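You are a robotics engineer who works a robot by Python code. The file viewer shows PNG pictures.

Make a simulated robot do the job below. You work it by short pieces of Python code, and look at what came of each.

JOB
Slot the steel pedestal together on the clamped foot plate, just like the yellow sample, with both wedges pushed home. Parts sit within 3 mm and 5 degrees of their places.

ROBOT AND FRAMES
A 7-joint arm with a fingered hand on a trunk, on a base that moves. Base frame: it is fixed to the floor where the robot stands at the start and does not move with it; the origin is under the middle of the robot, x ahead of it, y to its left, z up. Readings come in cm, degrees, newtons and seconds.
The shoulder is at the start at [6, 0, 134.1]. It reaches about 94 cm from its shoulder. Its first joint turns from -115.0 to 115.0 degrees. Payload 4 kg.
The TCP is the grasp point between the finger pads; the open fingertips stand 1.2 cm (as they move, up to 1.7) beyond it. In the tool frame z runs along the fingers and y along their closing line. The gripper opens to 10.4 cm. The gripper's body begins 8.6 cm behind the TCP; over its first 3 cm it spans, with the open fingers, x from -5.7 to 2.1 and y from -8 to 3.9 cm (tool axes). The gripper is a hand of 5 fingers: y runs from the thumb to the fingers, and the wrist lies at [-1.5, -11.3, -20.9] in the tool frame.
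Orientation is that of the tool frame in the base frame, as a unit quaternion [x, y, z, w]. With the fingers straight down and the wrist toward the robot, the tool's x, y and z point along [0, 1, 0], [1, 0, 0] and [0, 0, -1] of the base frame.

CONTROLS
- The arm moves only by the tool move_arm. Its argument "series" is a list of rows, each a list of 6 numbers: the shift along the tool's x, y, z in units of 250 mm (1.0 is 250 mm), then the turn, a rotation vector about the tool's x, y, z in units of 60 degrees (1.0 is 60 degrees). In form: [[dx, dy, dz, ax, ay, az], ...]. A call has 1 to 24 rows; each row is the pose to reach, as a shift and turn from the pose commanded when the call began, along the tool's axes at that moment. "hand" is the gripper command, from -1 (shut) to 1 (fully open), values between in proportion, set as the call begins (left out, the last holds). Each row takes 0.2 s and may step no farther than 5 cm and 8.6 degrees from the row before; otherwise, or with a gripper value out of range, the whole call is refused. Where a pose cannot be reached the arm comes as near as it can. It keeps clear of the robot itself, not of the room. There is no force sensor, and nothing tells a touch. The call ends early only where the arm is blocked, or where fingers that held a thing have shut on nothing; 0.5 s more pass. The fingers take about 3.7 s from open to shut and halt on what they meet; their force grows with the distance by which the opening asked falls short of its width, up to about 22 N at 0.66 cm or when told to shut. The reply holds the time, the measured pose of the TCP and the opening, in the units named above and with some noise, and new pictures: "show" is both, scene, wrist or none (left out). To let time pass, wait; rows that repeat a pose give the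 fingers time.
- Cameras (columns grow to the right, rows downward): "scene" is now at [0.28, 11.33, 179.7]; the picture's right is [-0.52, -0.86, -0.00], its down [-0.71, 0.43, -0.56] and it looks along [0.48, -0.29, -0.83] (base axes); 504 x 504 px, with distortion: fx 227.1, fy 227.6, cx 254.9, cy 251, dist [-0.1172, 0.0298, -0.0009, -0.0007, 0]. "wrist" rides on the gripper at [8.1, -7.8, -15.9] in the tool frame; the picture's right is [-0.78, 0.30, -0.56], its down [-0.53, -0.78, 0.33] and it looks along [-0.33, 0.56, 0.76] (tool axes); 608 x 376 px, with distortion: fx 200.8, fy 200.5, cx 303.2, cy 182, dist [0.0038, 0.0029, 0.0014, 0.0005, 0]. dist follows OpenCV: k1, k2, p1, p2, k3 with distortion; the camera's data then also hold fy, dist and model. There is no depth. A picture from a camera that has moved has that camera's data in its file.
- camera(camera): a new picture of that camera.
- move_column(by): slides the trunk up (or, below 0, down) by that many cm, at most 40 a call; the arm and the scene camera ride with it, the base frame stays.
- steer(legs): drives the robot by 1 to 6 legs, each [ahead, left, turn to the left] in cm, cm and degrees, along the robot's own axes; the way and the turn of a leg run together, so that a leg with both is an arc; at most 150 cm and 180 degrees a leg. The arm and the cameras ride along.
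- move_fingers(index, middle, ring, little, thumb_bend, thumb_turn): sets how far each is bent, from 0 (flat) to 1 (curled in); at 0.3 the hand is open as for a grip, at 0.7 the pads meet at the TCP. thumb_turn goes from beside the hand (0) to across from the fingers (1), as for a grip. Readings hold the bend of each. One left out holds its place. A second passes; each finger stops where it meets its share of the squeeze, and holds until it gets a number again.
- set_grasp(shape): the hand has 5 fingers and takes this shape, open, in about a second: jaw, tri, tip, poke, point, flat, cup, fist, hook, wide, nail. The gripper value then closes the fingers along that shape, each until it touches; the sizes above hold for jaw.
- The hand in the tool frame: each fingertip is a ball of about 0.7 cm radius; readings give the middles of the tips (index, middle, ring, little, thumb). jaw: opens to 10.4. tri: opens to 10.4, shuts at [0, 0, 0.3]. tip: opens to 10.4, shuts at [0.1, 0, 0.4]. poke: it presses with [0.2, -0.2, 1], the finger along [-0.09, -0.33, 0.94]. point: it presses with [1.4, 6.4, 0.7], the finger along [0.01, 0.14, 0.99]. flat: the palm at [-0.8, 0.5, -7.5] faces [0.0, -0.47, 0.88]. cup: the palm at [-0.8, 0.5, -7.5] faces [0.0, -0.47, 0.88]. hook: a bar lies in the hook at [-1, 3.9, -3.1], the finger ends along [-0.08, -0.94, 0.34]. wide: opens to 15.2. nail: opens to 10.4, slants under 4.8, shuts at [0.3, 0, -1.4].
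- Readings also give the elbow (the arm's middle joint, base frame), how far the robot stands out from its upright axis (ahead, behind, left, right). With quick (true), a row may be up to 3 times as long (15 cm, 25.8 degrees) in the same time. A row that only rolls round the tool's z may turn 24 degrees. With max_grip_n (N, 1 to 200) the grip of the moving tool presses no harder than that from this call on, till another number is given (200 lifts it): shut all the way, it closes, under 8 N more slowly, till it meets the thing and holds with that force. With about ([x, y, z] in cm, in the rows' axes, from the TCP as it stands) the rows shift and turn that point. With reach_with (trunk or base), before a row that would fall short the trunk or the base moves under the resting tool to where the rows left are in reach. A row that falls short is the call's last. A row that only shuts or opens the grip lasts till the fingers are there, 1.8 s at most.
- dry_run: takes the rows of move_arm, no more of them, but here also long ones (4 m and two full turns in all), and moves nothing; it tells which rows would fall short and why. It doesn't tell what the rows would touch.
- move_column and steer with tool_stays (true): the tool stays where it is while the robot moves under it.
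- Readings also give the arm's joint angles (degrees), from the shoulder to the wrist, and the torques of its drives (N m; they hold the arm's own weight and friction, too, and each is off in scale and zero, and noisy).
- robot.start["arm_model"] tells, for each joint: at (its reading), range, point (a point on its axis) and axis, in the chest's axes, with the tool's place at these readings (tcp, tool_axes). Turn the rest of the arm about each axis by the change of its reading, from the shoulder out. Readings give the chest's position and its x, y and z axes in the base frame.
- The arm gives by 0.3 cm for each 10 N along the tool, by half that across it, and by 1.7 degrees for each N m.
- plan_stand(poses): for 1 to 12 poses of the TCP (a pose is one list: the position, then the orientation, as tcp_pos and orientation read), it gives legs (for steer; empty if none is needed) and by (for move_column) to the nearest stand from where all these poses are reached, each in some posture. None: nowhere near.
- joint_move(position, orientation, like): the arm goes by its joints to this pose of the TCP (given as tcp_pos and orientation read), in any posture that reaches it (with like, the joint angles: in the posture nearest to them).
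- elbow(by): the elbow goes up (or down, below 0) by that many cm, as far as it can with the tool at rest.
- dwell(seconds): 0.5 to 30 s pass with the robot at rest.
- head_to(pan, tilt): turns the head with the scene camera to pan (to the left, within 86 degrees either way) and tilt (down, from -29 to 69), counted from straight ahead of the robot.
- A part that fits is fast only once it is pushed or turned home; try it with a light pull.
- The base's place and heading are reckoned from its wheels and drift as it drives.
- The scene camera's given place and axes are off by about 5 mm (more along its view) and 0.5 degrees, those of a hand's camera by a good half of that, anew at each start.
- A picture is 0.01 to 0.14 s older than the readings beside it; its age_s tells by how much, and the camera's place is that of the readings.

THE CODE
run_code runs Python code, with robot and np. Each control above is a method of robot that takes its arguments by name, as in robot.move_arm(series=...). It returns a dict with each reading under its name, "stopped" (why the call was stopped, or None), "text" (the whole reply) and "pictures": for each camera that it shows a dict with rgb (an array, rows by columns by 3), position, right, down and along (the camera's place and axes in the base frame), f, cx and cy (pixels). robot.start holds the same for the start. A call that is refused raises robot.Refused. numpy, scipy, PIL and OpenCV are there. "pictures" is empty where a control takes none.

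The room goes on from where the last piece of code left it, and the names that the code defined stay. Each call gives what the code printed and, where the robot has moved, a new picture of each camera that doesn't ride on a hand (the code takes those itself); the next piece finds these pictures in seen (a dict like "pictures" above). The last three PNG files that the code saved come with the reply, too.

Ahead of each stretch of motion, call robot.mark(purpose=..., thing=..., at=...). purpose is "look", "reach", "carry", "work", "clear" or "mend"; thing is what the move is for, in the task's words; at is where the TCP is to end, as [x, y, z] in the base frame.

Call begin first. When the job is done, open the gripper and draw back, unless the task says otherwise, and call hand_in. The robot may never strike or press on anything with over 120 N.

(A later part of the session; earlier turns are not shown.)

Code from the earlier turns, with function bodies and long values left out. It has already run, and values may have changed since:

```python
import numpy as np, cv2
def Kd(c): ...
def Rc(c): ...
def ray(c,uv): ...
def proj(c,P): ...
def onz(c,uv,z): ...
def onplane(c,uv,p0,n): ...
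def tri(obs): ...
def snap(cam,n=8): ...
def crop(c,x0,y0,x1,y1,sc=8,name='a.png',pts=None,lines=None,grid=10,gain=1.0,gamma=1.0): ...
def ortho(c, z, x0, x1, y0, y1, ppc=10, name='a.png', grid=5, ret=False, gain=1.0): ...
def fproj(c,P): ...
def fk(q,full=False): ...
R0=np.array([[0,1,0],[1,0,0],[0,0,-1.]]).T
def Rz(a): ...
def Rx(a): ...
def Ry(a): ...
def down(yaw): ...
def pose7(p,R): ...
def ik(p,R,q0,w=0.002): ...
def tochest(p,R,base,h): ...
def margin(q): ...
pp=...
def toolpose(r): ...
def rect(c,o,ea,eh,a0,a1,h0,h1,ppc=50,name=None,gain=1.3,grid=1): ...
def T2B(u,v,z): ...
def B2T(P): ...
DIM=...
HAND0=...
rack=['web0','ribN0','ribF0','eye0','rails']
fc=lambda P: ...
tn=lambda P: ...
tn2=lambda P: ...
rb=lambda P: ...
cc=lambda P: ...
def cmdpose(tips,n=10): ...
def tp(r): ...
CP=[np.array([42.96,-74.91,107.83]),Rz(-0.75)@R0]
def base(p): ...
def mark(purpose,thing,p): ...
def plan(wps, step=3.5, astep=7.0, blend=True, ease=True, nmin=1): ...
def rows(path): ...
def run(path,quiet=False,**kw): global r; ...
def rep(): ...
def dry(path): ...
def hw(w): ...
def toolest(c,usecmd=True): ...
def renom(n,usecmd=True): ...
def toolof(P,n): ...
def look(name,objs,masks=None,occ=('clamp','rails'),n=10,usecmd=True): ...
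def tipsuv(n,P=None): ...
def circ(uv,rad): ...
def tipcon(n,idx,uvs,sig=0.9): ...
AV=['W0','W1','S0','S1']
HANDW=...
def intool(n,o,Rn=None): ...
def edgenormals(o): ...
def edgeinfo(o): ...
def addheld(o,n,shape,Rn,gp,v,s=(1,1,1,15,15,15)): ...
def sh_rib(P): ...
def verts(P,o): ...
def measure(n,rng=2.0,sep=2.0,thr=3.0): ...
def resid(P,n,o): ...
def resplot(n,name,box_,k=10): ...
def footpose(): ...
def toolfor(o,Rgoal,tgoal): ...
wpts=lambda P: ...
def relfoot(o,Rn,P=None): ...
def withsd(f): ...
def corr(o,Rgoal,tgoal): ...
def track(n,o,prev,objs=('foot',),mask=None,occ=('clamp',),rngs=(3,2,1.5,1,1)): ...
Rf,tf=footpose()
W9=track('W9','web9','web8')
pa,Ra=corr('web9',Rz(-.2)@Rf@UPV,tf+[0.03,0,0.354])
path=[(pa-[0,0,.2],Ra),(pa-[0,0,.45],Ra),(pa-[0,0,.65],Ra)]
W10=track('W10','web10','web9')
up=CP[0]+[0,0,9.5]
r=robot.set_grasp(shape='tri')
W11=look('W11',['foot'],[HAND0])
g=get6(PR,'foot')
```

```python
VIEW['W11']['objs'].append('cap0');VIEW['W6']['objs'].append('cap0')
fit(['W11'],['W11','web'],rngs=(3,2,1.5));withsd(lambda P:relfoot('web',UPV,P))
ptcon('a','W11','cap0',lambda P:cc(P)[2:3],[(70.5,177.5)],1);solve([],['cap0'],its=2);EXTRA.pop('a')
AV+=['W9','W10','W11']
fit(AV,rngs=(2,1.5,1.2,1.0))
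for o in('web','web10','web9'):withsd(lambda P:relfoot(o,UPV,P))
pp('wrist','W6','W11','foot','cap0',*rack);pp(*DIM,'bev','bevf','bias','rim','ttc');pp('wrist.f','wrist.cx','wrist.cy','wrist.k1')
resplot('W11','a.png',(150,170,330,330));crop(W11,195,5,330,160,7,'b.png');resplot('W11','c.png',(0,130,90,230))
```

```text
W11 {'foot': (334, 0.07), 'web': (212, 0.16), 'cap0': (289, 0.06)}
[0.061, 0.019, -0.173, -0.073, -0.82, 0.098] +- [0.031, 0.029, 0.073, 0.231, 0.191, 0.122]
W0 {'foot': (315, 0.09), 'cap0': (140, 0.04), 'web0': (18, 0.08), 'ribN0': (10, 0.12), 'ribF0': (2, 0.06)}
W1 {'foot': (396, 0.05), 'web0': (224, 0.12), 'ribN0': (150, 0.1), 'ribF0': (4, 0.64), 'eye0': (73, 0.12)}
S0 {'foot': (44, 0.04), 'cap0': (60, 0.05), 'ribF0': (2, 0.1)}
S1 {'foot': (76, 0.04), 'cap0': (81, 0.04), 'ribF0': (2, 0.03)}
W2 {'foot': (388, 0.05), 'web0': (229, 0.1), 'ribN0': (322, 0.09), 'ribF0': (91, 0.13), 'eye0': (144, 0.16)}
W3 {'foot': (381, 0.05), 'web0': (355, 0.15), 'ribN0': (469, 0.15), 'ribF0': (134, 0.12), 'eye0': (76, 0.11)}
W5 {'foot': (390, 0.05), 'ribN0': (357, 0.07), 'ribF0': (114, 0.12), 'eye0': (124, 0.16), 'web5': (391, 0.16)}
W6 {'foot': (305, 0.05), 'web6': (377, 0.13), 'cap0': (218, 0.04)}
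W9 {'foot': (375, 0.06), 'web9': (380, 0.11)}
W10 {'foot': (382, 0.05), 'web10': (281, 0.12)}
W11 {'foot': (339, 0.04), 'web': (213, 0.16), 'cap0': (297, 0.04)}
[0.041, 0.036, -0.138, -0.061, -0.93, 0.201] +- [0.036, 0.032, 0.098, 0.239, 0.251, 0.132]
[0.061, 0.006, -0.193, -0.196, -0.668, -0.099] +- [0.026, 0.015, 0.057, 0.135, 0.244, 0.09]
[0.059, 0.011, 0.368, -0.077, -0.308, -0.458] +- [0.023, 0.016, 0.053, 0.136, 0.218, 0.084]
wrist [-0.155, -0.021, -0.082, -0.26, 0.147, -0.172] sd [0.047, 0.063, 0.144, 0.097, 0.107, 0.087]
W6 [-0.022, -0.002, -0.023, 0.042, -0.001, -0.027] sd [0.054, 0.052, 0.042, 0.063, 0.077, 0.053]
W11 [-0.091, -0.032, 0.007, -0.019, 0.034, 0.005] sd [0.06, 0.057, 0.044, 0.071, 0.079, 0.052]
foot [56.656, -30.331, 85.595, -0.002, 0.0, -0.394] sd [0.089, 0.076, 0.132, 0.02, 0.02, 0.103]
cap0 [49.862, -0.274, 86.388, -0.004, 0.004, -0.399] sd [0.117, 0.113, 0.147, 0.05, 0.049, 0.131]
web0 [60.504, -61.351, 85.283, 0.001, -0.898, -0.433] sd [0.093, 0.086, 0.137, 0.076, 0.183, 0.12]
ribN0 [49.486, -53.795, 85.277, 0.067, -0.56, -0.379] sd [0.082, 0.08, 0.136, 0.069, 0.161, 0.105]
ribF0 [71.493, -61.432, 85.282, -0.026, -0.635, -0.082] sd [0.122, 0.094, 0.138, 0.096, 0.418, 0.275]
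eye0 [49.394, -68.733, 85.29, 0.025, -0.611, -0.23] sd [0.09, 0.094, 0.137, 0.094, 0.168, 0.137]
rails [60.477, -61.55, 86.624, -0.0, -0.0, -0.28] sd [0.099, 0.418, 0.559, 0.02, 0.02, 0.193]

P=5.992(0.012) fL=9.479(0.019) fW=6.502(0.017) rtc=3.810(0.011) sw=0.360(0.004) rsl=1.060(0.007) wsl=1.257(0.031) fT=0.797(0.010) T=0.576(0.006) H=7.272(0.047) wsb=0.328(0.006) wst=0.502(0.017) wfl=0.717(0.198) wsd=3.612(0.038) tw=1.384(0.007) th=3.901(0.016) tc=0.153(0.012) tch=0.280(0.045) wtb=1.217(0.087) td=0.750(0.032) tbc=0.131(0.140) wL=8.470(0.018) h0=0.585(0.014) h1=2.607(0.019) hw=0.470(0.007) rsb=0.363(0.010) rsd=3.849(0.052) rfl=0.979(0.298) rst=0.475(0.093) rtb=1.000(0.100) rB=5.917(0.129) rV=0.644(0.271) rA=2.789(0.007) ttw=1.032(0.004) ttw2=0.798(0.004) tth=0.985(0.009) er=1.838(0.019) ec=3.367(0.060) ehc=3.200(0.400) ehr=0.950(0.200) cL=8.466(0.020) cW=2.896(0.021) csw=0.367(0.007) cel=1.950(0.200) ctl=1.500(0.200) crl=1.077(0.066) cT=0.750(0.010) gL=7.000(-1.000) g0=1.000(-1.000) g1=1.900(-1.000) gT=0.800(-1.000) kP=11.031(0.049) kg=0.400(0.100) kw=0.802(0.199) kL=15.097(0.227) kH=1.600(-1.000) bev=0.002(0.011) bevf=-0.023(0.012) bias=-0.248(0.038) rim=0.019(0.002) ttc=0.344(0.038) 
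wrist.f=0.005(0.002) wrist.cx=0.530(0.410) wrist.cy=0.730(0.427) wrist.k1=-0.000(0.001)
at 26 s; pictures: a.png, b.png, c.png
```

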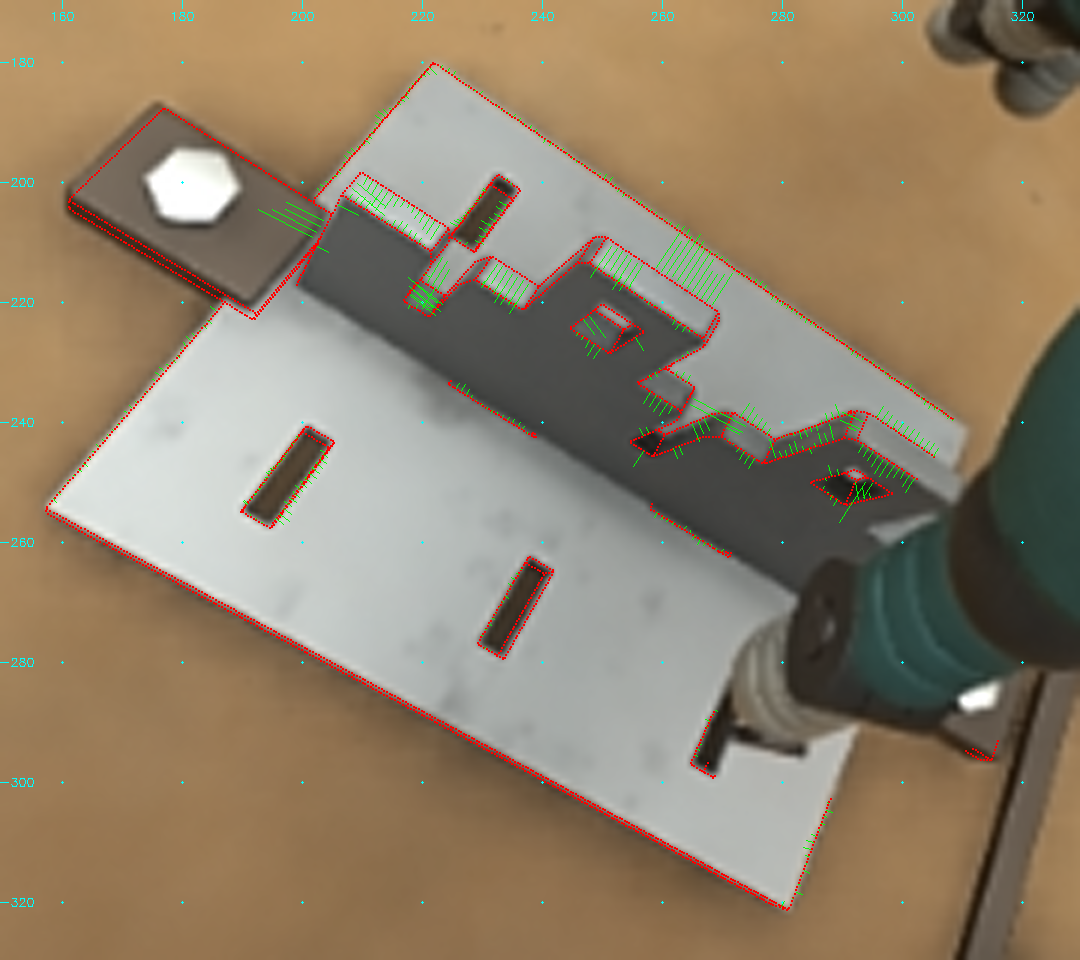

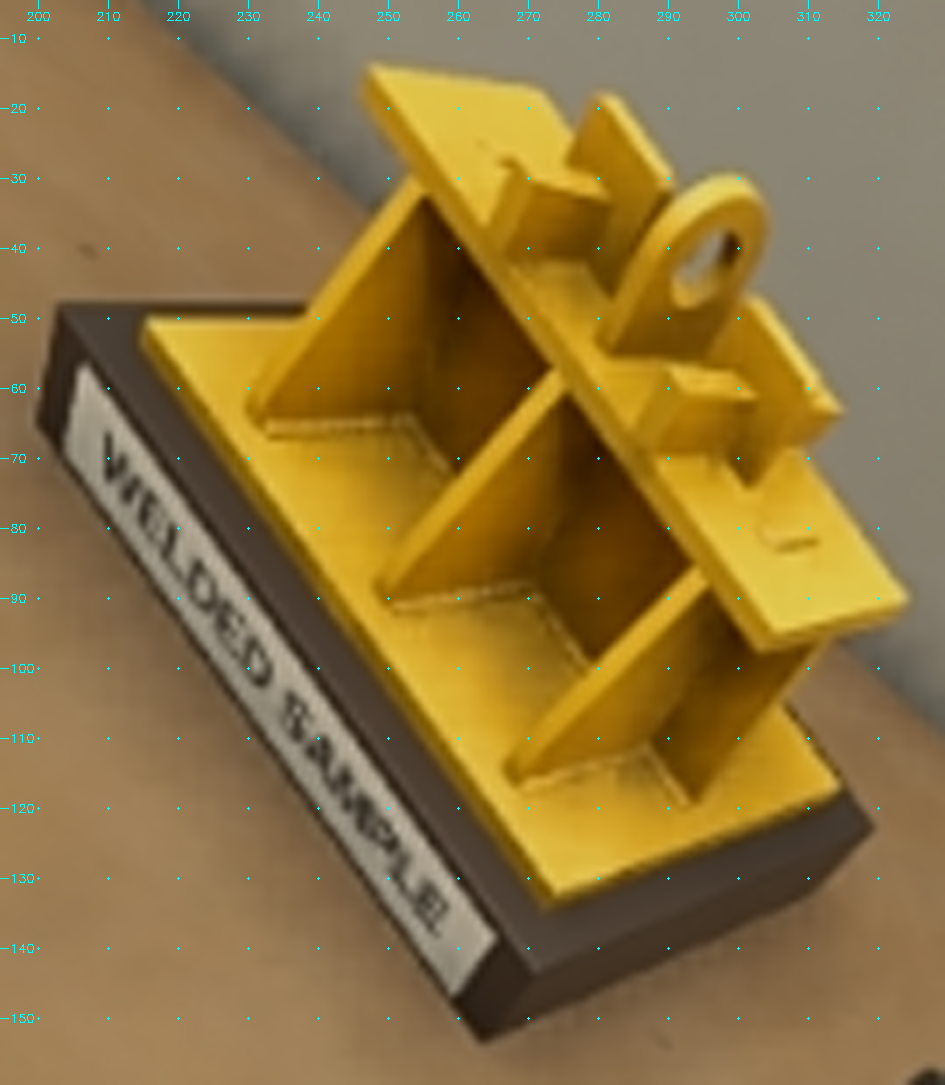

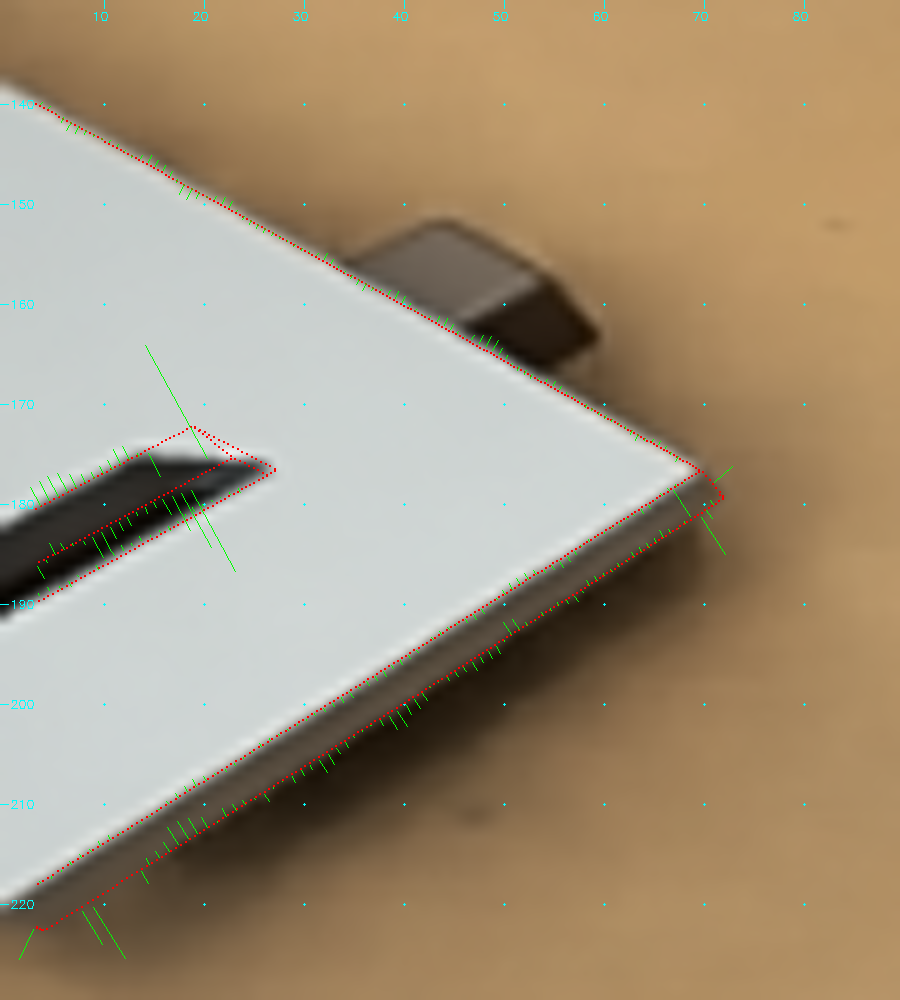

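```python
EXTRA['seat']=lambda P:np.array([(relfoot('web',UPV,P)[2]-.005)/.005,relfoot('web',UPV,P)[3]/.03,relfoot('web',UPV,P)[4]/.2,(relfoot('web10',UPV,P)[2]-.005)/.01,relfoot('web10',UPV,P)[3]/.05,(P['web0.z']-P['foot.z']+P['fT']-P['td'])/.05])
EXTRA['t']=lambda P:np.array([P[o+'.ry']/.3 for o in('web0','ribN0','ribF0','eye0')])
fit(AV,rngs=(1.5,1.2,1.0),quiet=True)
for o in('web','web10','web9'):withsd(lambda P:relfoot(o,UPV,P))
pp('wrist','foot','cap0',*rack);pp(*DIM,'bev','bevf','bias','rim','ttc');pp('wrist.f','wrist.cx','wrist.cy','wrist.k1')
LEAN=15
def ribgrip(Ro,to,out=2.15,d=1.5,lean=LEAN):
    # tool pose for a rib with pose Ro,to (local x right, y up, z toward thumb)
    R=Ro@UPV.T@Rx(lean)@R0
    c=to+Ro@np.array([out,PR['H']-d,0])
    return c-R@np.array([0,0,.35]),R
print('lean check, tool z:',(Rx(LEAN)@R0)[:,2])
def chest(p,R):
    A=np.array(r['chest axes']);return A@(RT@p-np.array(r['chest position'])),A@RT@R
def simq(wps,q=None,pr=True):
    q=np.array(r['joint angles']) if q is None else q;p0,Ra=CP
    for p,R in wps:
        n=int(max(np.linalg.norm(p-p0)/4,np.linalg.norm(lg(R@Ra.T))/8))+1
        for f in np.linspace(0,1,n+1)[1:]:
            q,e=ik(*chest(p0+(p-p0)*f,rv(lg(R@Ra.T)*f)@Ra),q,w=.01)
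        p0,Ra=p,R
        if pr: print(p,q.round(0),'%.2f'%e)
    return q
Rf,tf=footpose()
pg,Rg=ribgrip(*OBJ['ribN0']['pose'](PR))
for yaw in(90,-90):
    p2,R2=ribgrip(Rf@Rz(yaw)@UPV,tf+Rf@[0,-6,0])
    wps=[(pg+[0,0,6],Rg),(pg,Rg),(pg+[0,0,9],Rg),(p2+[0,0,9],R2),(p2,R2),(p2+[0,0,13],R2),(p2+[0,12,13],R2),(p2+[0,12,0],R2)]
    print(yaw);dry(wps);simq(wps)
```

```text
[-0.015, 0.025, 0.005, -0.002, -0.177, 0.09] +- [0.012, 0.018, 0.005, 0.03, 0.125, 0.084]
[-0.017, 0.025, 0.004, -0.01, 0.121, -0.054] +- [0.01, 0.012, 0.01, 0.046, 0.161, 0.071]
[-0.014, 0.031, 0.557, 0.117, 0.514, -0.374] +- [0.016, 0.015, 0.032, 0.127, 0.161, 0.081]
wrist [-0.133, -0.078, 0.023, -0.151, 0.244, -0.157] sd [0.046, 0.057, 0.141, 0.09, 0.097, 0.085]
foot [56.642, -30.327, 85.559, -0.004, 0.001, -0.442] sd [0.086, 0.075, 0.128, 0.02, 0.02, 0.102]
cap0 [49.89, -0.239, 86.36, -0.004, 0.005, -0.458] sd [0.116, 0.113, 0.144, 0.05, 0.049, 0.13]
web0 [60.398, -61.373, 85.466, 0.02, -0.275, -0.473] sd [0.088, 0.086, 0.131, 0.074, 0.133, 0.118]
ribN0 [49.434, -53.822, 85.455, 0.045, -0.16, -0.422] sd [0.079, 0.079, 0.131, 0.068, 0.127, 0.104]
ribF0 [71.369, -61.436, 85.464, -0.007, -0.191, -0.207] sd [0.108, 0.093, 0.132, 0.095, 0.25, 0.278]
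eye0 [49.351, -68.758, 85.475, 0.05, -0.372, -0.204] sd [0.085, 0.094, 0.131, 0.093, 0.121, 0.122]
rails [60.386, -61.55, 86.624, -0.0, -0.0, -0.326] sd [0.092, 0.418, 0.559, 0.02, 0.02, 0.192]

P=5.996(0.012) fL=9.486(0.019) fW=6.492(0.016) rtc=3.805(0.011) sw=0.362(0.004) rsl=1.059(0.007) wsl=1.259(0.031) fT=0.797(0.010) T=0.573(0.006) H=7.078(0.028) wsb=0.323(0.006) wst=0.497(0.016) wfl=0.755(0.201) wsd=3.492(0.029) tw=1.381(0.006) th=3.847(0.012) tc=0.155(0.010) tch=0.401(0.048) wtb=1.207(0.083) td=0.718(0.030) tbc=0.143(0.136) wL=8.465(0.018) h0=0.574(0.014) h1=2.566(0.017) hw=0.471(0.007) rsb=0.367(0.010) rsd=3.616(0.050) rfl=1.001(0.300) rst=0.506(0.094) rtb=1.001(0.100) rB=5.857(0.130) rV=0.550(0.271) rA=2.790(0.007) ttw=1.032(0.005) ttw2=0.797(0.004) tth=0.989(0.009) er=1.840(0.019) ec=3.349(0.059) ehc=3.200(0.400) ehr=0.950(0.200) cL=8.472(0.020) cW=2.889(0.022) csw=0.369(0.007) cel=1.950(0.200) ctl=1.500(0.200) crl=1.074(0.066) cT=0.749(0.010) gL=7.000(-1.000) g0=1.000(-1.000) g1=1.900(-1.000) gT=0.800(-1.000) kP=10.991(0.044) kg=0.400(0.100) kw=0.802(0.199) kL=15.097(0.227) kH=1.600(-1.000) bev=-0.001(0.011) bevf=-0.024(0.012) bias=-0.266(0.038) rim=0.019(0.002) ttc=0.341(0.039) 
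wrist.f=0.002(0.002) wrist.cx=0.426(0.400) wrist.cy=0.476(0.408) wrist.k1=-0.001(0.001) 
lean check, tool z: [ 0.    0.26 -0.97]
90
every row is in reach
[ 49.4  -56.07  97.37] [ 74.  59.   7. 123. -86. -34.  19.] 0.02
[ 49.4  -56.07  91.37] [ 74.  71.   7. 117. -80. -34.  11.] 0.00
[ 49.4  -56.07 100.37] [ 73.  53.   7. 126. -90. -34.  26.] 0.01
[ 58.84 -36.34 100.48] [  20.   56.    6.  105. -144.  -50.   47.] 0.00
[ 58.84 -36.34  91.48] [  21.   71.    6.   97. -143.  -44.   43.] 0.00
[ 58.84 -36.34 104.48] [  20.   50.    5.  107. -145.  -53.   50.] 0.00
[ 58.84 -24.34 104.48] [   9.   50.   12.  110. -137.  -43.   58.] 0.00
[ 58.84 -24.34  91.48] [  10.   72.   13.  100. -135.  -34.   48.] 0.00
-90
would fall short: row 4, 5, 6, 7, 8 (row 4: the arm would meet the robot's body; short by 14.8 cm and 65.0 degrees; another posture of the arm reaches the last pose; with reach_with the robot looks for a place from which the rows are in reach)
[ 49.4  -56.07  97.37] [ 74.  59.   7. 123. -86. -34.  19.] 0.02
[ 49.4  -56.07  91.37] [ 74.  71.   7. 117. -80. -34.  11.] 0.00
[ 49.4  -56.07 100.37] [ 73.  53.   7. 126. -90. -34.  26.] 0.01
[ 54.36 -36.31 100.48] [ 27.  82.  52. 134.  69. -97.  25.] 0.00
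[ 54.36 -36.31  91.48] [ 23.  93.  41. 124.  58. -93.  28.] 0.00
[ 54.36 -36.31 104.48] [ 30.  77.  59. 137.  75. -99.  22.] 0.00
[ 54.36 -24.31 104.48] [   9.   83.   67.  124.   87. -106.   30.] 0.00
[ 54.36 -24.31  91.48] [  4.  97.  51. 113.  72. -97.  32.] 0.00
at 26 s; pictures: scene
```

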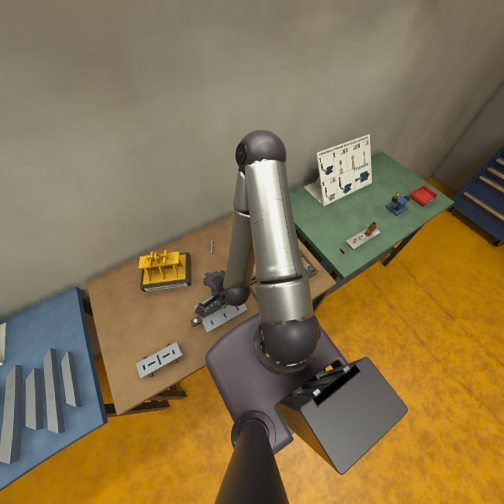

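```python
pg,Rg=ribgrip(*OBJ['ribN0']['pose'](PR));pg=pg+[.08,-.05,0]
path=plan([(pg+[0,0,7],Rg),(pg,Rg)],step=3.0)
if dry(path):
    mark('reach','near side rib in the rack',pg)
    run(path,hand=hw(2.4));print(r['fingertips'],r['bend'])
    W12=look('W12',['foot','ribN0','ribF0','web'],[HANDW],occ=('clamp','rails','eye0'))
    fit(['W12'],['W12'],rngs=(3,2,1.5,1));pp('W12')
    print(toolof(PR,'W12')[0]-CP[0],lg(toolof(PR,'W12')[1]@CP[1].T))
    t_,R_=intool('W12','ribN0');print('tips in rib frame',(np.array(r['fingertips'])-t_)@R_)
    show('W12','a.png',(0,0,608,376));show('W12','b.png',(200,150,380,290))
```

```text
every row is in reach
t 29.2 cmd [ 49.48 -56.12  91.37] [15.04 -0.21 -0.4 ] | read-cmd [-0.12  0.11  0.03] [ 0.02 -0.06  0.13] | w 2.25 
   q [81.1, 72.1, 13.5, 117.0, -81.7, -26.9, 7.8] tq [-3.44, -18.51, 2.97, 2.33, -0.36, -0.81, -0.08] trunk [-92.1, 6.9]
["joints allow a turn about the tool's z of: [360.0, -280.0]"]
[[0.79, 1.86, 0.38], [-0.95, 1.9, 0.39], [-2.51, -0.75, -5.47], [-3.71, -0.74, -6.21], [0.04, -1.94, 0.27]] [0.61, 0.61, 0.95, 0.96, 0.61, 1.0]
W12 cam in cmd tool [  8.08  -8.   -15.99] [-0.2   0.06  0.22]
W12 {'foot': (692, 0.07), 'ribN0': (171, 0.13), 'ribF0': (48, 0.55), 'web': (821, 0.15)}
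W12 [-0.052, -0.024, 0.138, -0.193, 0.034, -0.011] sd [0.009, 0.012, 0.017, 0.025, 0.026, 0.017]

[-0.16 -0.05  0.19] [-0.19 -0.03  0.13]
tips in rib frame [[ 1.48  5.94 -1.78]
 [ 3.16  5.48 -1.82]
 [ 6.17 10.75  0.82]
 [ 7.52 11.16  0.81]
 [ 2.24  5.85  2.02]]
at 29 s; pictures: scene, a.png, b.png
```

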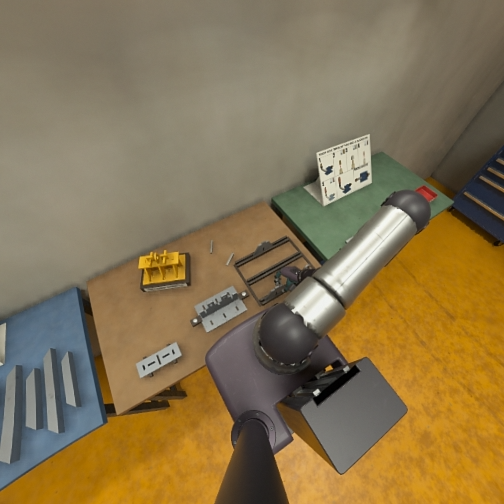

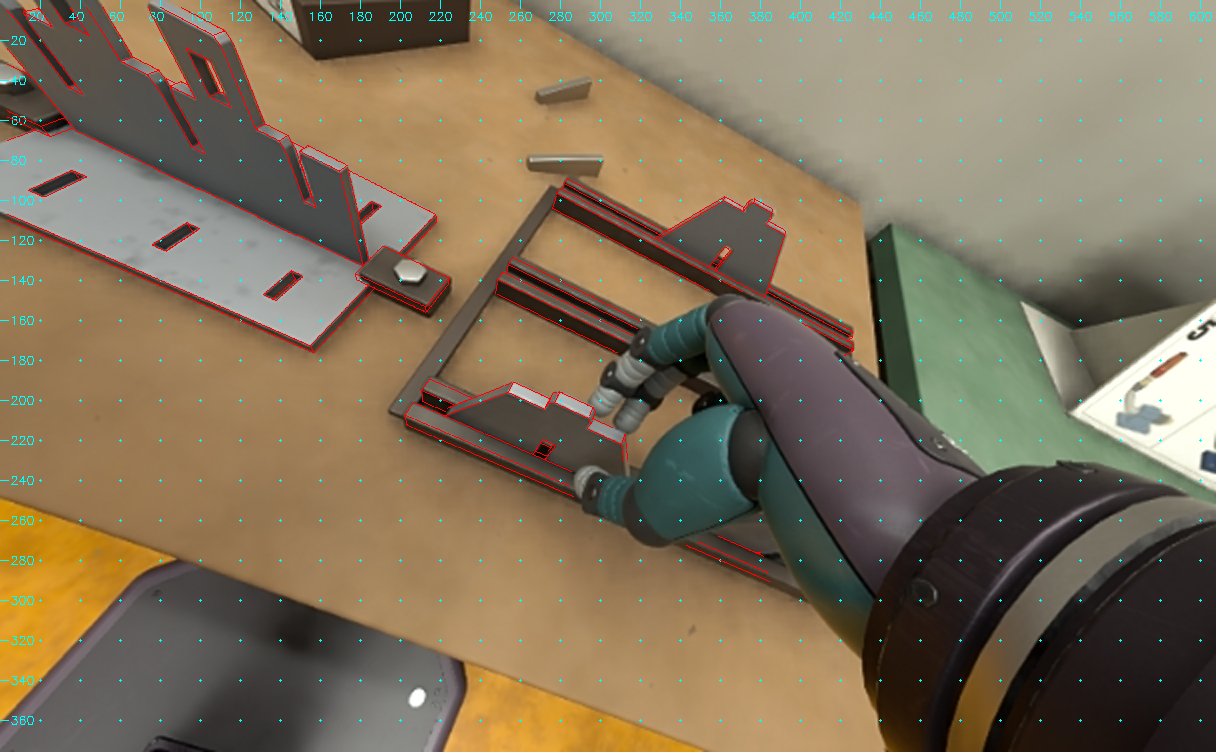

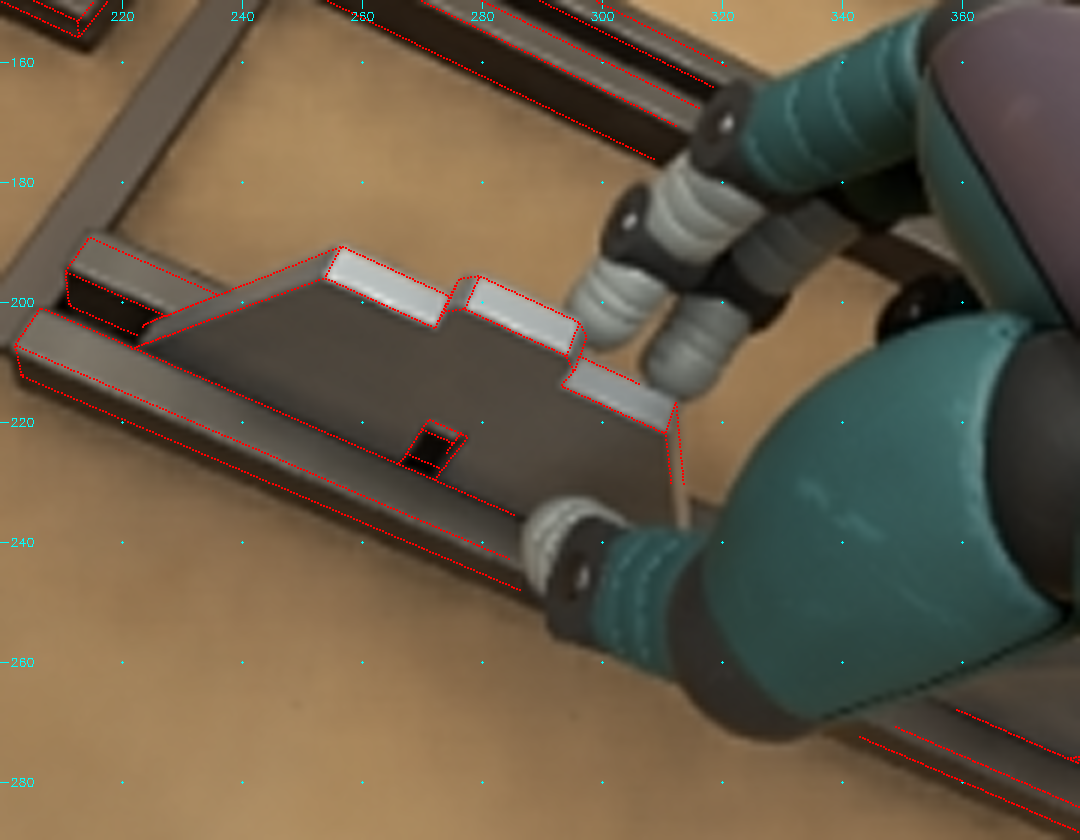

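```python
p=CP[0]+[.1,.1,-.35]
run([(p,CP[1])]*2,hand=-1);print(r['fingertips'],r['bend'])
mark('carry','side rib to the right slot of the web',[58.8,-36.3,91.3])
run(plan([(CP[0]+[0,0,5],CP[1])],step=1.2));print(r['fingertips'],r['bend'])
HANDT=[(289,212),(296,196),(304,180),(318,168),(360,143),(385,150),(445,195),(490,230),(608,230),(608,376),(425,376),(385,290),(378,257),(330,266),(310,256),(292,248),(286,232),(290,222)]
W13=look('W13',['foot','ribF0','web'],[HANDT],occ=('clamp','rails','eye0'))
RHR=(Rx(LEAN)@R0).T@UPV
addheld('rib13','W13',sh_rib,RHR,[2.15,5.55,0],[0,0,.35,0,0,0])
show('W13','a.png',(200,150,380,290));crop(W13,200,150,380,290,6,'b.png',gain=1.3)
```

```text
t 30.3 cmd [ 49.58 -56.02  91.02] [15.04 -0.21 -0.4 ] | read-cmd [-0.07 -0.06  0.13] [ 0.02 -0.06  0.13] | w 0.02 
   q [80.9, 72.6, 13.6, 116.8, -80.8, -26.9, 7.0] tq [-2.71, -16.82, 3.03, 1.97, -0.4, -0.81, -0.16] trunk [-92.1, 6.9]
["joints allow a turn about the tool's z of: [360.0, -280.0]"]
[[0.87, 0.63, 0.51], [-0.9, 0.72, 0.51], [-2.51, -0.75, -5.47], [-3.71, -0.74, -6.21], [-0.03, -1.21, 0.32]] [0.68, 0.69, 0.95, 0.96, 0.69, 1.0]
t 31.9 cmd [ 49.58 -56.02  96.02] [15.04 -0.21 -0.4 ] | read-cmd [-0.06  0.18  0.04] [-0.14 -0.05  0.13] | w 0.02 
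   q [81.8, 63.8, 15.4, 122.4, -84.9, -25.9, 13.5] tq [-2.49, -18.49, 3.92, 2.67, -0.41, -1.33, 0.03] trunk [-92.1, 6.9]
["joints allow a turn about the tool's z of: [100.0, -290.0]"]
[[0.99, 0.76, 0.44], [-0.71, 0.64, 0.38], [-2.49, -0.5, -6.46], [-3.74, -0.57, -7.05], [0.06, -0.97, 0.35]] [0.7, 0.7, 1.0, 1.0, 0.69, 1.0]
W13 cam in cmd tool [  8.29  -7.86 -15.83] [-0.17 -0.    0.27]
at 32 s; pictures: scene, a.png, b.png
```

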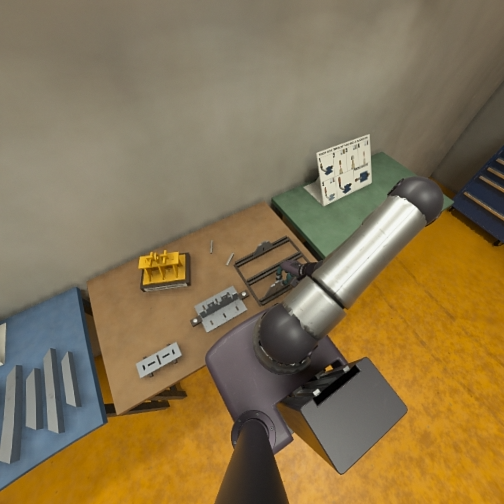

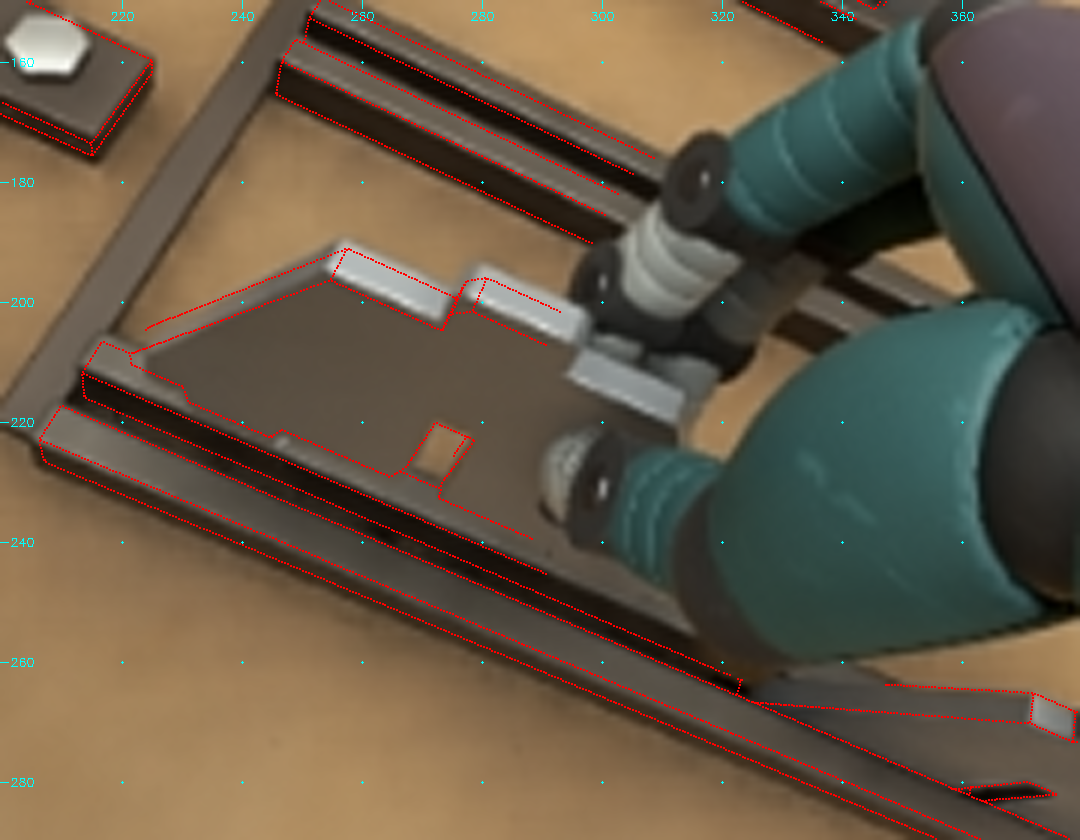

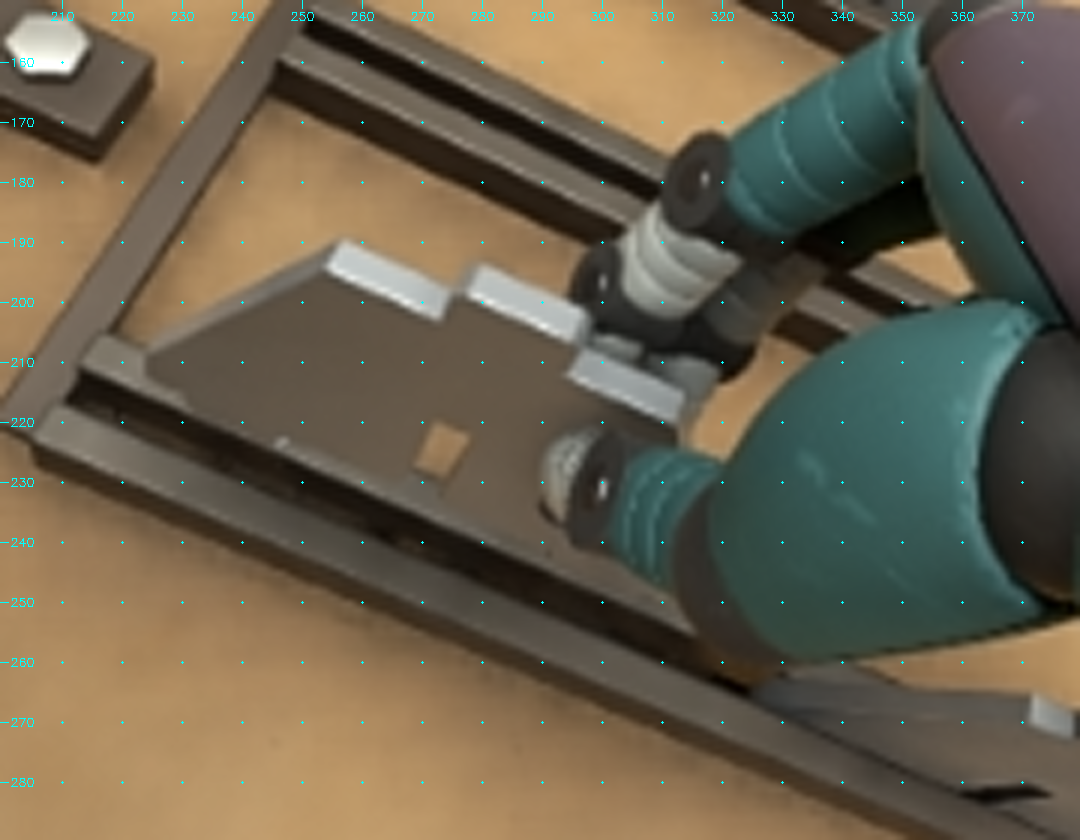

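```python
HANDT=[(299,205),(293,197),(304,180),(318,168),(360,143),(385,150),(445,195),(490,230),(608,230),(608,376),(425,376),(385,290),(378,257),(330,264),(310,254),(292,245),(286,232),(291,219),(314,221),(315,208)]
VIEW['W13']['masks']=[HANDT]
PRI['rib13.y']=(-.12,.08)
fit(['W13'],['W13','rib13'],rngs=(3,2,1.5,1));pp('W13','rib13')
AV+=['W12','W13'];fit(AV,rngs=(1.5,1.2,1.0))
withsd(lambda P:relfoot('web',UPV,P))
pp('wrist','W12','W13','rib13','foot','cap0',*rack);pp(*DIM,'bev','bevf','bias','rim','ttc');pp('wrist.f','wrist.cx','wrist.cy','wrist.k1')
resplot('W13','a.png',(200,170,340,280));resplot('W12','b.png',(0,0,230,180))
```

```text
W13 {'foot': (359, 0.1), 'ribF0': (39, 0.81), 'web': (796, 0.14), 'rib13': (230, 0.09)}
W13 [-0.024, 0.06, 0.194, -0.446, 0.125, 0.01] sd [0.022, 0.019, 0.022, 0.032, 0.031, 0.031]
rib13 [0.164, -0.081, -0.024, 1.469, -2.288, 0.863] sd [0.02, 0.032, 0.068, 0.155, 0.224, 0.192]

W0 {'foot': (314, 0.08), 'cap0': (141, 0.04), 'web0': (17, 0.05), 'ribN0': (11, 0.13), 'ribF0': (3, 0.1), 'eye0': (1, 0.19)}
W1 {'foot': (404, 0.05), 'web0': (231, 0.12), 'ribN0': (152, 0.14), 'ribF0': (7, 0.28), 'eye0': (74, 0.12)}
S0 {'foot': (44, 0.04), 'cap0': (60, 0.04), 'ribF0': (2, 0.1)}
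S1 {'foot': (76, 0.04), 'cap0': (84, 0.05), 'ribF0': (2, 0.02)}
W2 {'foot': (388, 0.06), 'web0': (233, 0.08), 'ribN0': (330, 0.14), 'ribF0': (91, 0.12), 'eye0': (156, 0.16)}
W3 {'foot': (394, 0.05), 'web0': (341, 0.12), 'ribN0': (469, 0.21), 'ribF0': (138, 0.14), 'eye0': (100, 0.12)}
W5 {'foot': (391, 0.05), 'ribN0': (388, 0.11), 'ribF0': (114, 0.12), 'eye0': (150, 0.14), 'web5': (387, 0.16)}
W6 {'foot': (303, 0.06), 'web6': (384, 0.13), 'cap0': (218, 0.04)}
W9 {'foot': (374, 0.05), 'web9': (375, 0.11)}
W10 {'foot': (387, 0.05), 'web10': (372, 0.09)}
W11 {'foot': (342, 0.04), 'web': (273, 0.1), 'cap0': (299, 0.04)}
W12 {'foot': (687, 0.06), 'ribN0': (170, 0.11), 'ribF0': (48, 0.12), 'web': (798, 0.09)}
W13 {'foot': (370, 0.05), 'ribF0': (46, 0.07), 'web': (797, 0.09), 'rib13': (230, 0.1)}
[-0.018, 0.018, 0.003, 0.014, -0.128, 0.05] +- [0.006, 0.01, 0.005, 0.026, 0.094, 0.037]
wrist [-0.156, -0.1, -0.056, -0.168, 0.204, -0.119] sd [0.044, 0.053, 0.116, 0.08, 0.081, 0.078]
W12 [-0.016, -0.04, 0.042, -0.026, 0.023, 0.009] sd [0.038, 0.042, 0.038, 0.046, 0.049, 0.039]
W13 [-0.001, -0.006, -0.034, -0.137, 0.01, 0.065] sd [0.041, 0.044, 0.039, 0.047, 0.05, 0.044]
rib13 [0.194, -0.09, -0.079, 1.757, -2.499, 1.06] sd [0.061, 0.053, 0.11, 0.184, 0.25, 0.22]
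foot [56.622, -30.32, 85.6, 0.003, 0.0, -0.459] sd [0.072, 0.067, 0.108, 0.019, 0.02, 0.093]
cap0 [49.88, -0.255, 86.401, -0.004, 0.004, -0.474] sd [0.106, 0.107, 0.124, 0.05, 0.049, 0.124]
web0 [60.37, -61.348, 85.558, -0.016, -0.144, -0.435] sd [0.071, 0.071, 0.109, 0.073, 0.124, 0.112]
ribN0 [49.45, -53.795, 85.554, 0.005, -0.46, -0.403] sd [0.063, 0.065, 0.108, 0.061, 0.101, 0.096]
ribF0 [71.329, -61.419, 85.556, -0.02, -0.045, -0.144] sd [0.091, 0.079, 0.11, 0.093, 0.242, 0.259]
eye0 [49.332, -68.744, 85.57, 0.037, -0.391, -0.243] sd [0.07, 0.078, 0.11, 0.091, 0.109, 0.114]
rails [60.363, -61.55, 86.624, -0.0, -0.0, -0.306] sd [0.076, 0.418, 0.559, 0.02, 0.02, 0.187]

P=5.991(0.011) fL=9.478(0.018) fW=6.484(0.015) rtc=3.801(0.010) sw=0.362(0.004) rsl=1.061(0.007) wsl=1.261(0.033) fT=0.789(0.009) T=0.572(0.005) H=7.008(0.019) wsb=0.339(0.004) wst=0.509(0.011) wfl=0.379(0.090) wsd=3.444(0.022) tw=1.379(0.005) th=3.826(0.010) tc=0.155(0.014) tch=0.174(0.013) wtb=1.205(0.090) td=0.728(0.029) tbc=0.140(0.132) wL=8.472(0.016) h0=0.601(0.014) h1=2.541(0.014) hw=0.475(0.006) rsb=0.368(0.008) rsd=3.626(0.032) rfl=0.997(0.298) rst=0.487(0.091) rtb=1.004(0.086) rB=5.833(0.129) rV=0.615(0.271) rA=2.788(0.006) ttw=1.034(0.004) ttw2=0.794(0.004) tth=0.988(0.008) er=1.852(0.018) ec=3.351(0.058) ehc=3.200(0.400) ehr=0.950(0.200) cL=8.462(0.018) cW=2.884(0.021) csw=0.371(0.007) cel=1.950(0.200) ctl=1.500(0.200) crl=1.078(0.066) cT=0.746(0.010) gL=7.000(-1.000) g0=1.000(-1.000) g1=1.900(-1.000) gT=0.800(-1.000) kP=10.971(0.042) kg=0.400(0.100) kw=0.802(0.199) kL=15.097(0.227) kH=1.600(-1.000) bev=-0.000(0.009) bevf=-0.032(0.011) bias=-0.269(0.031) rim=0.016(0.002) ttc=0.348(0.036) 
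wrist.f=0.004(0.002) wrist.cx=0.374(0.342) wrist.cy=0.237(0.375) wrist.k1=-0.000(0.001)
at 32 s; pictures: a.png, b.png
```

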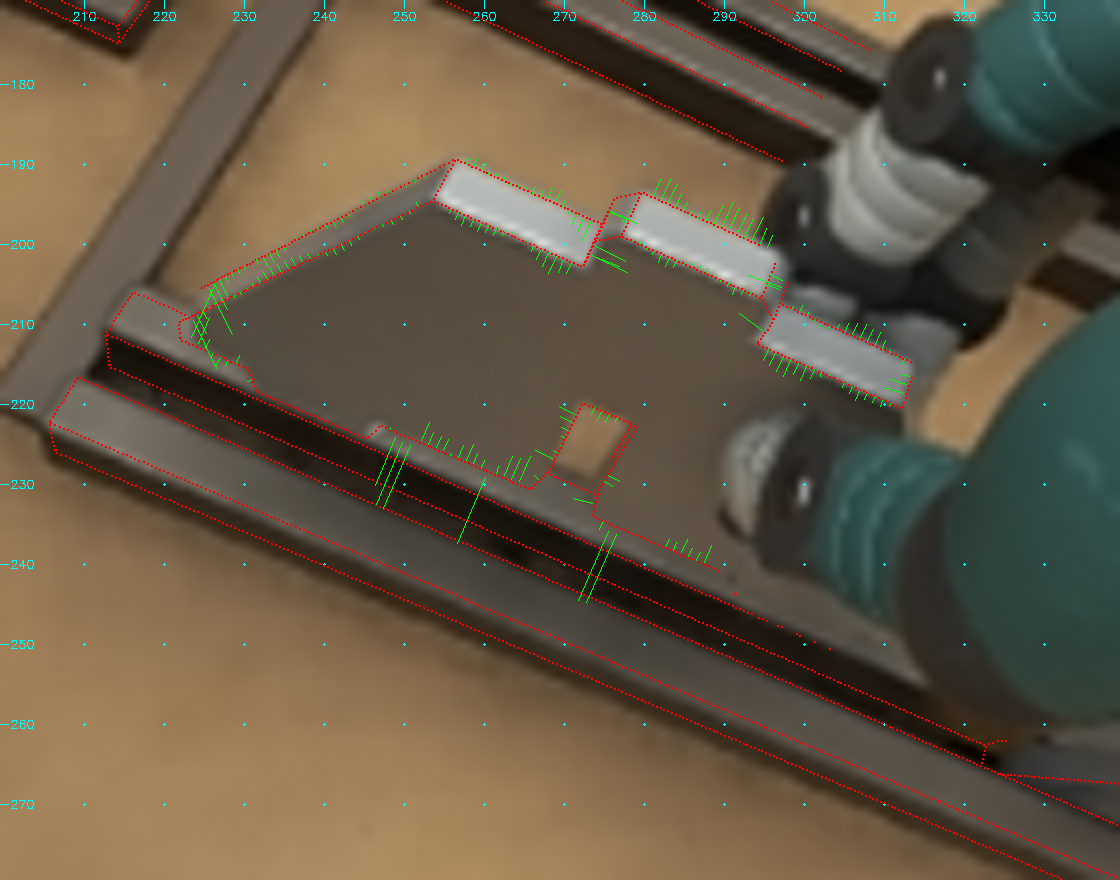

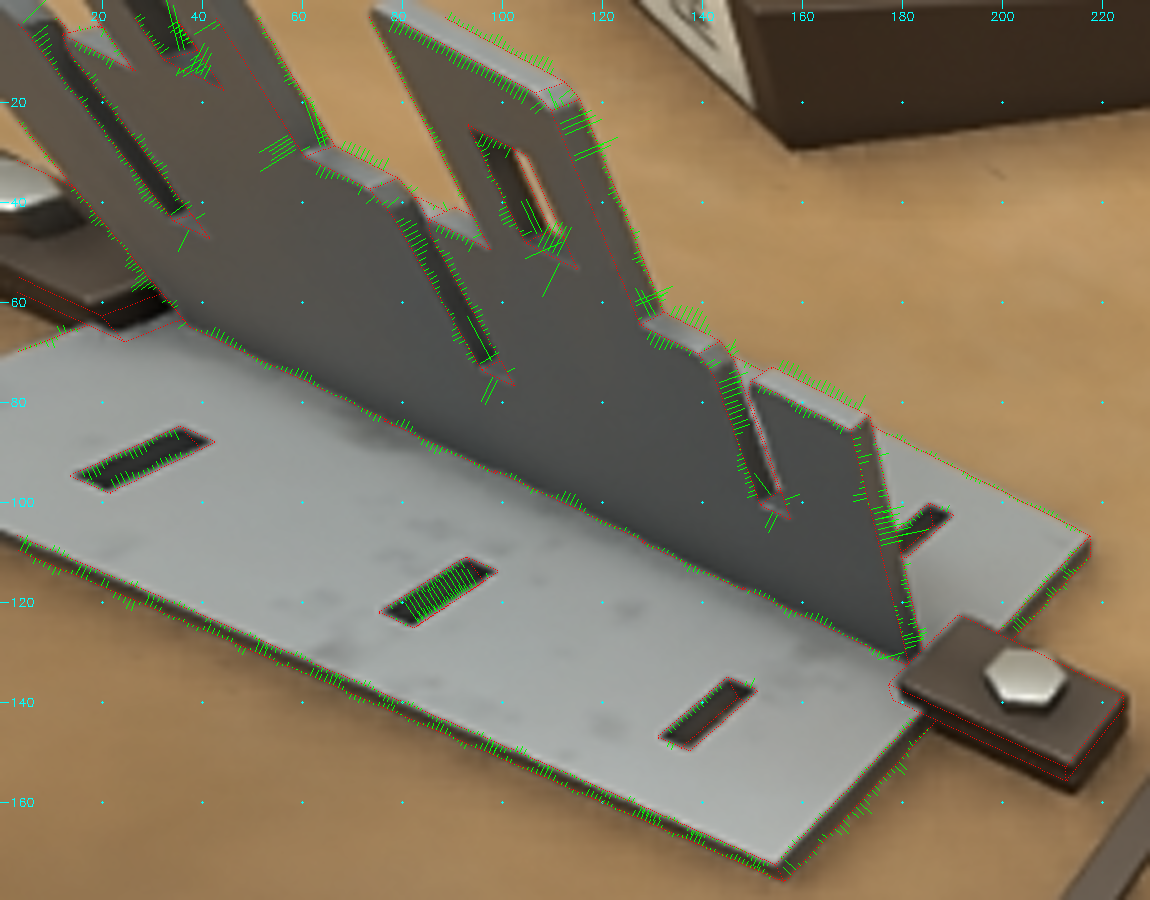

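```python
par('rB',5.6,.3);par('rV',1.0,.4)
RIBN=Rz(90)@UPV
def ribgoal(k,h,du=0,dv=0):
    Rf,tf=footpose();w=relfoot('web',UPV)
    return Rf@RIBN,tf+Rf@np.array([w[0]*.5+du,k*PR['P']+w[1]*.5+dv,h])
p1,Rg=toolfor('rib13',*ribgoal(-1,7.9))
Rm=Rz(-12)@Rg
path=plan([(p1+[-.5,-5,.6],Rm),(p1,Rg)],step=3,astep=7)
for p,R in path:
    g=get6(PR,'rib13');Rh=R@rv(g[3:])@RHR;t=p+R@g[:3]-Rh@OBJ['rib13']['gp'];print(t,t+Rh@[-5.8,0,0],t+Rh@[5.8,0,0])
if dry(path):
    mark('carry','side rib to the right slot of the web',p1-[0,0,7.9])
    run(path)
    W14=track('W14','rib14','rib13',('foot','web'),HANDT)
    withsd(lambda P:relfoot('rib14',RIBN,P))
    show('W14','a.png',(0,0,608,376));resplot('W14','b.png',(190,160,350,300))
```

```text
[ 49.55 -53.43  90.64] [ 49.38 -47.64  90.4 ] [ 49.73 -59.22  90.87]
[ 49.96 -52.43  90.89] [ 49.24 -46.68  90.67] [ 50.68 -58.18  91.1 ]
[ 50.48 -51.21  91.2 ] [ 49.09 -45.58  91.01] [ 51.87 -56.84  91.38]
[ 51.   -50.01  91.51] [ 48.96 -44.59  91.35] [ 53.05 -55.44  91.67]
[ 51.54 -48.84  91.82] [ 48.87 -43.7   91.69] [ 54.2  -53.99  91.95]
[ 52.08 -47.7   92.13] [ 48.83 -42.9   92.02] [ 55.34 -52.5   92.23]
[ 52.65 -46.58  92.44] [ 48.85 -42.2   92.35] [ 56.44 -50.97  92.52]
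[ 53.23 -45.48  92.75] [ 48.94 -41.58  92.68] [ 57.52 -49.39  92.81]
[ 53.84 -44.41  93.05] [ 49.12 -41.03  93.01] [ 58.55 -47.78  93.1 ]
[ 54.46 -43.34  93.36] [ 49.38 -40.55  93.33] [ 59.55 -46.14  93.39]
[ 55.12 -42.3   93.67] [ 49.74 -40.12  93.65] [ 60.49 -44.48  93.68]
[ 55.77 -41.16  93.93] [ 50.18 -39.62  93.92] [ 61.36 -42.69  93.93]
[ 56.22 -39.3   93.88] [ 50.49 -38.44  93.88] [ 61.96 -40.17  93.88]
[ 56.45 -37.32  93.63] [ 50.66 -37.    93.63] [ 62.24 -37.64  93.63]
[ 56.56 -36.3   93.5 ] [ 50.77 -36.26  93.5 ] [ 62.36 -36.35  93.5 ]
every row is in reach
t 36.2 cmd [ 58.88 -36.23  98.92] [15.28 12.2  89.6 ] | read-cmd [-0.04  0.11  0.13] [0.06 0.   0.19] | w 0.02 
   q [19.6, 60.6, 5.0, 101.5, -144.0, -52.5, 47.5] tq [-2.2, -19.85, 1.62, -0.59, 0.08, -1.45, -0.06] trunk [-92.1, 6.9]
["joints allow a turn about the tool's z of: [50.0, -250.0]"]
W14 cam in cmd tool [  8.09  -7.73 -15.86] [-0.23  0.15  0.23]
W14 {'foot': (177, 0.06), 'web': (108, 0.23), 'rib14': (227, 0.08)}
W14 [0.074, 0.047, 0.034, -0.044, -0.009, 0.046] sd [0.031, 0.034, 0.033, 0.064, 0.055, 0.046]
rib14 [0.246, -0.097, -0.064, 1.625, -2.571, 4.094] sd [0.027, 0.038, 0.081, 0.136, 0.238, 0.14]

[-0.018, -5.85, 7.961, -0.705, -0.019, -2.731] +- [0.025, 0.033, 0.082, 0.144, 0.242, 0.156]
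at 36 s; pictures: scene, a.png, b.png
```

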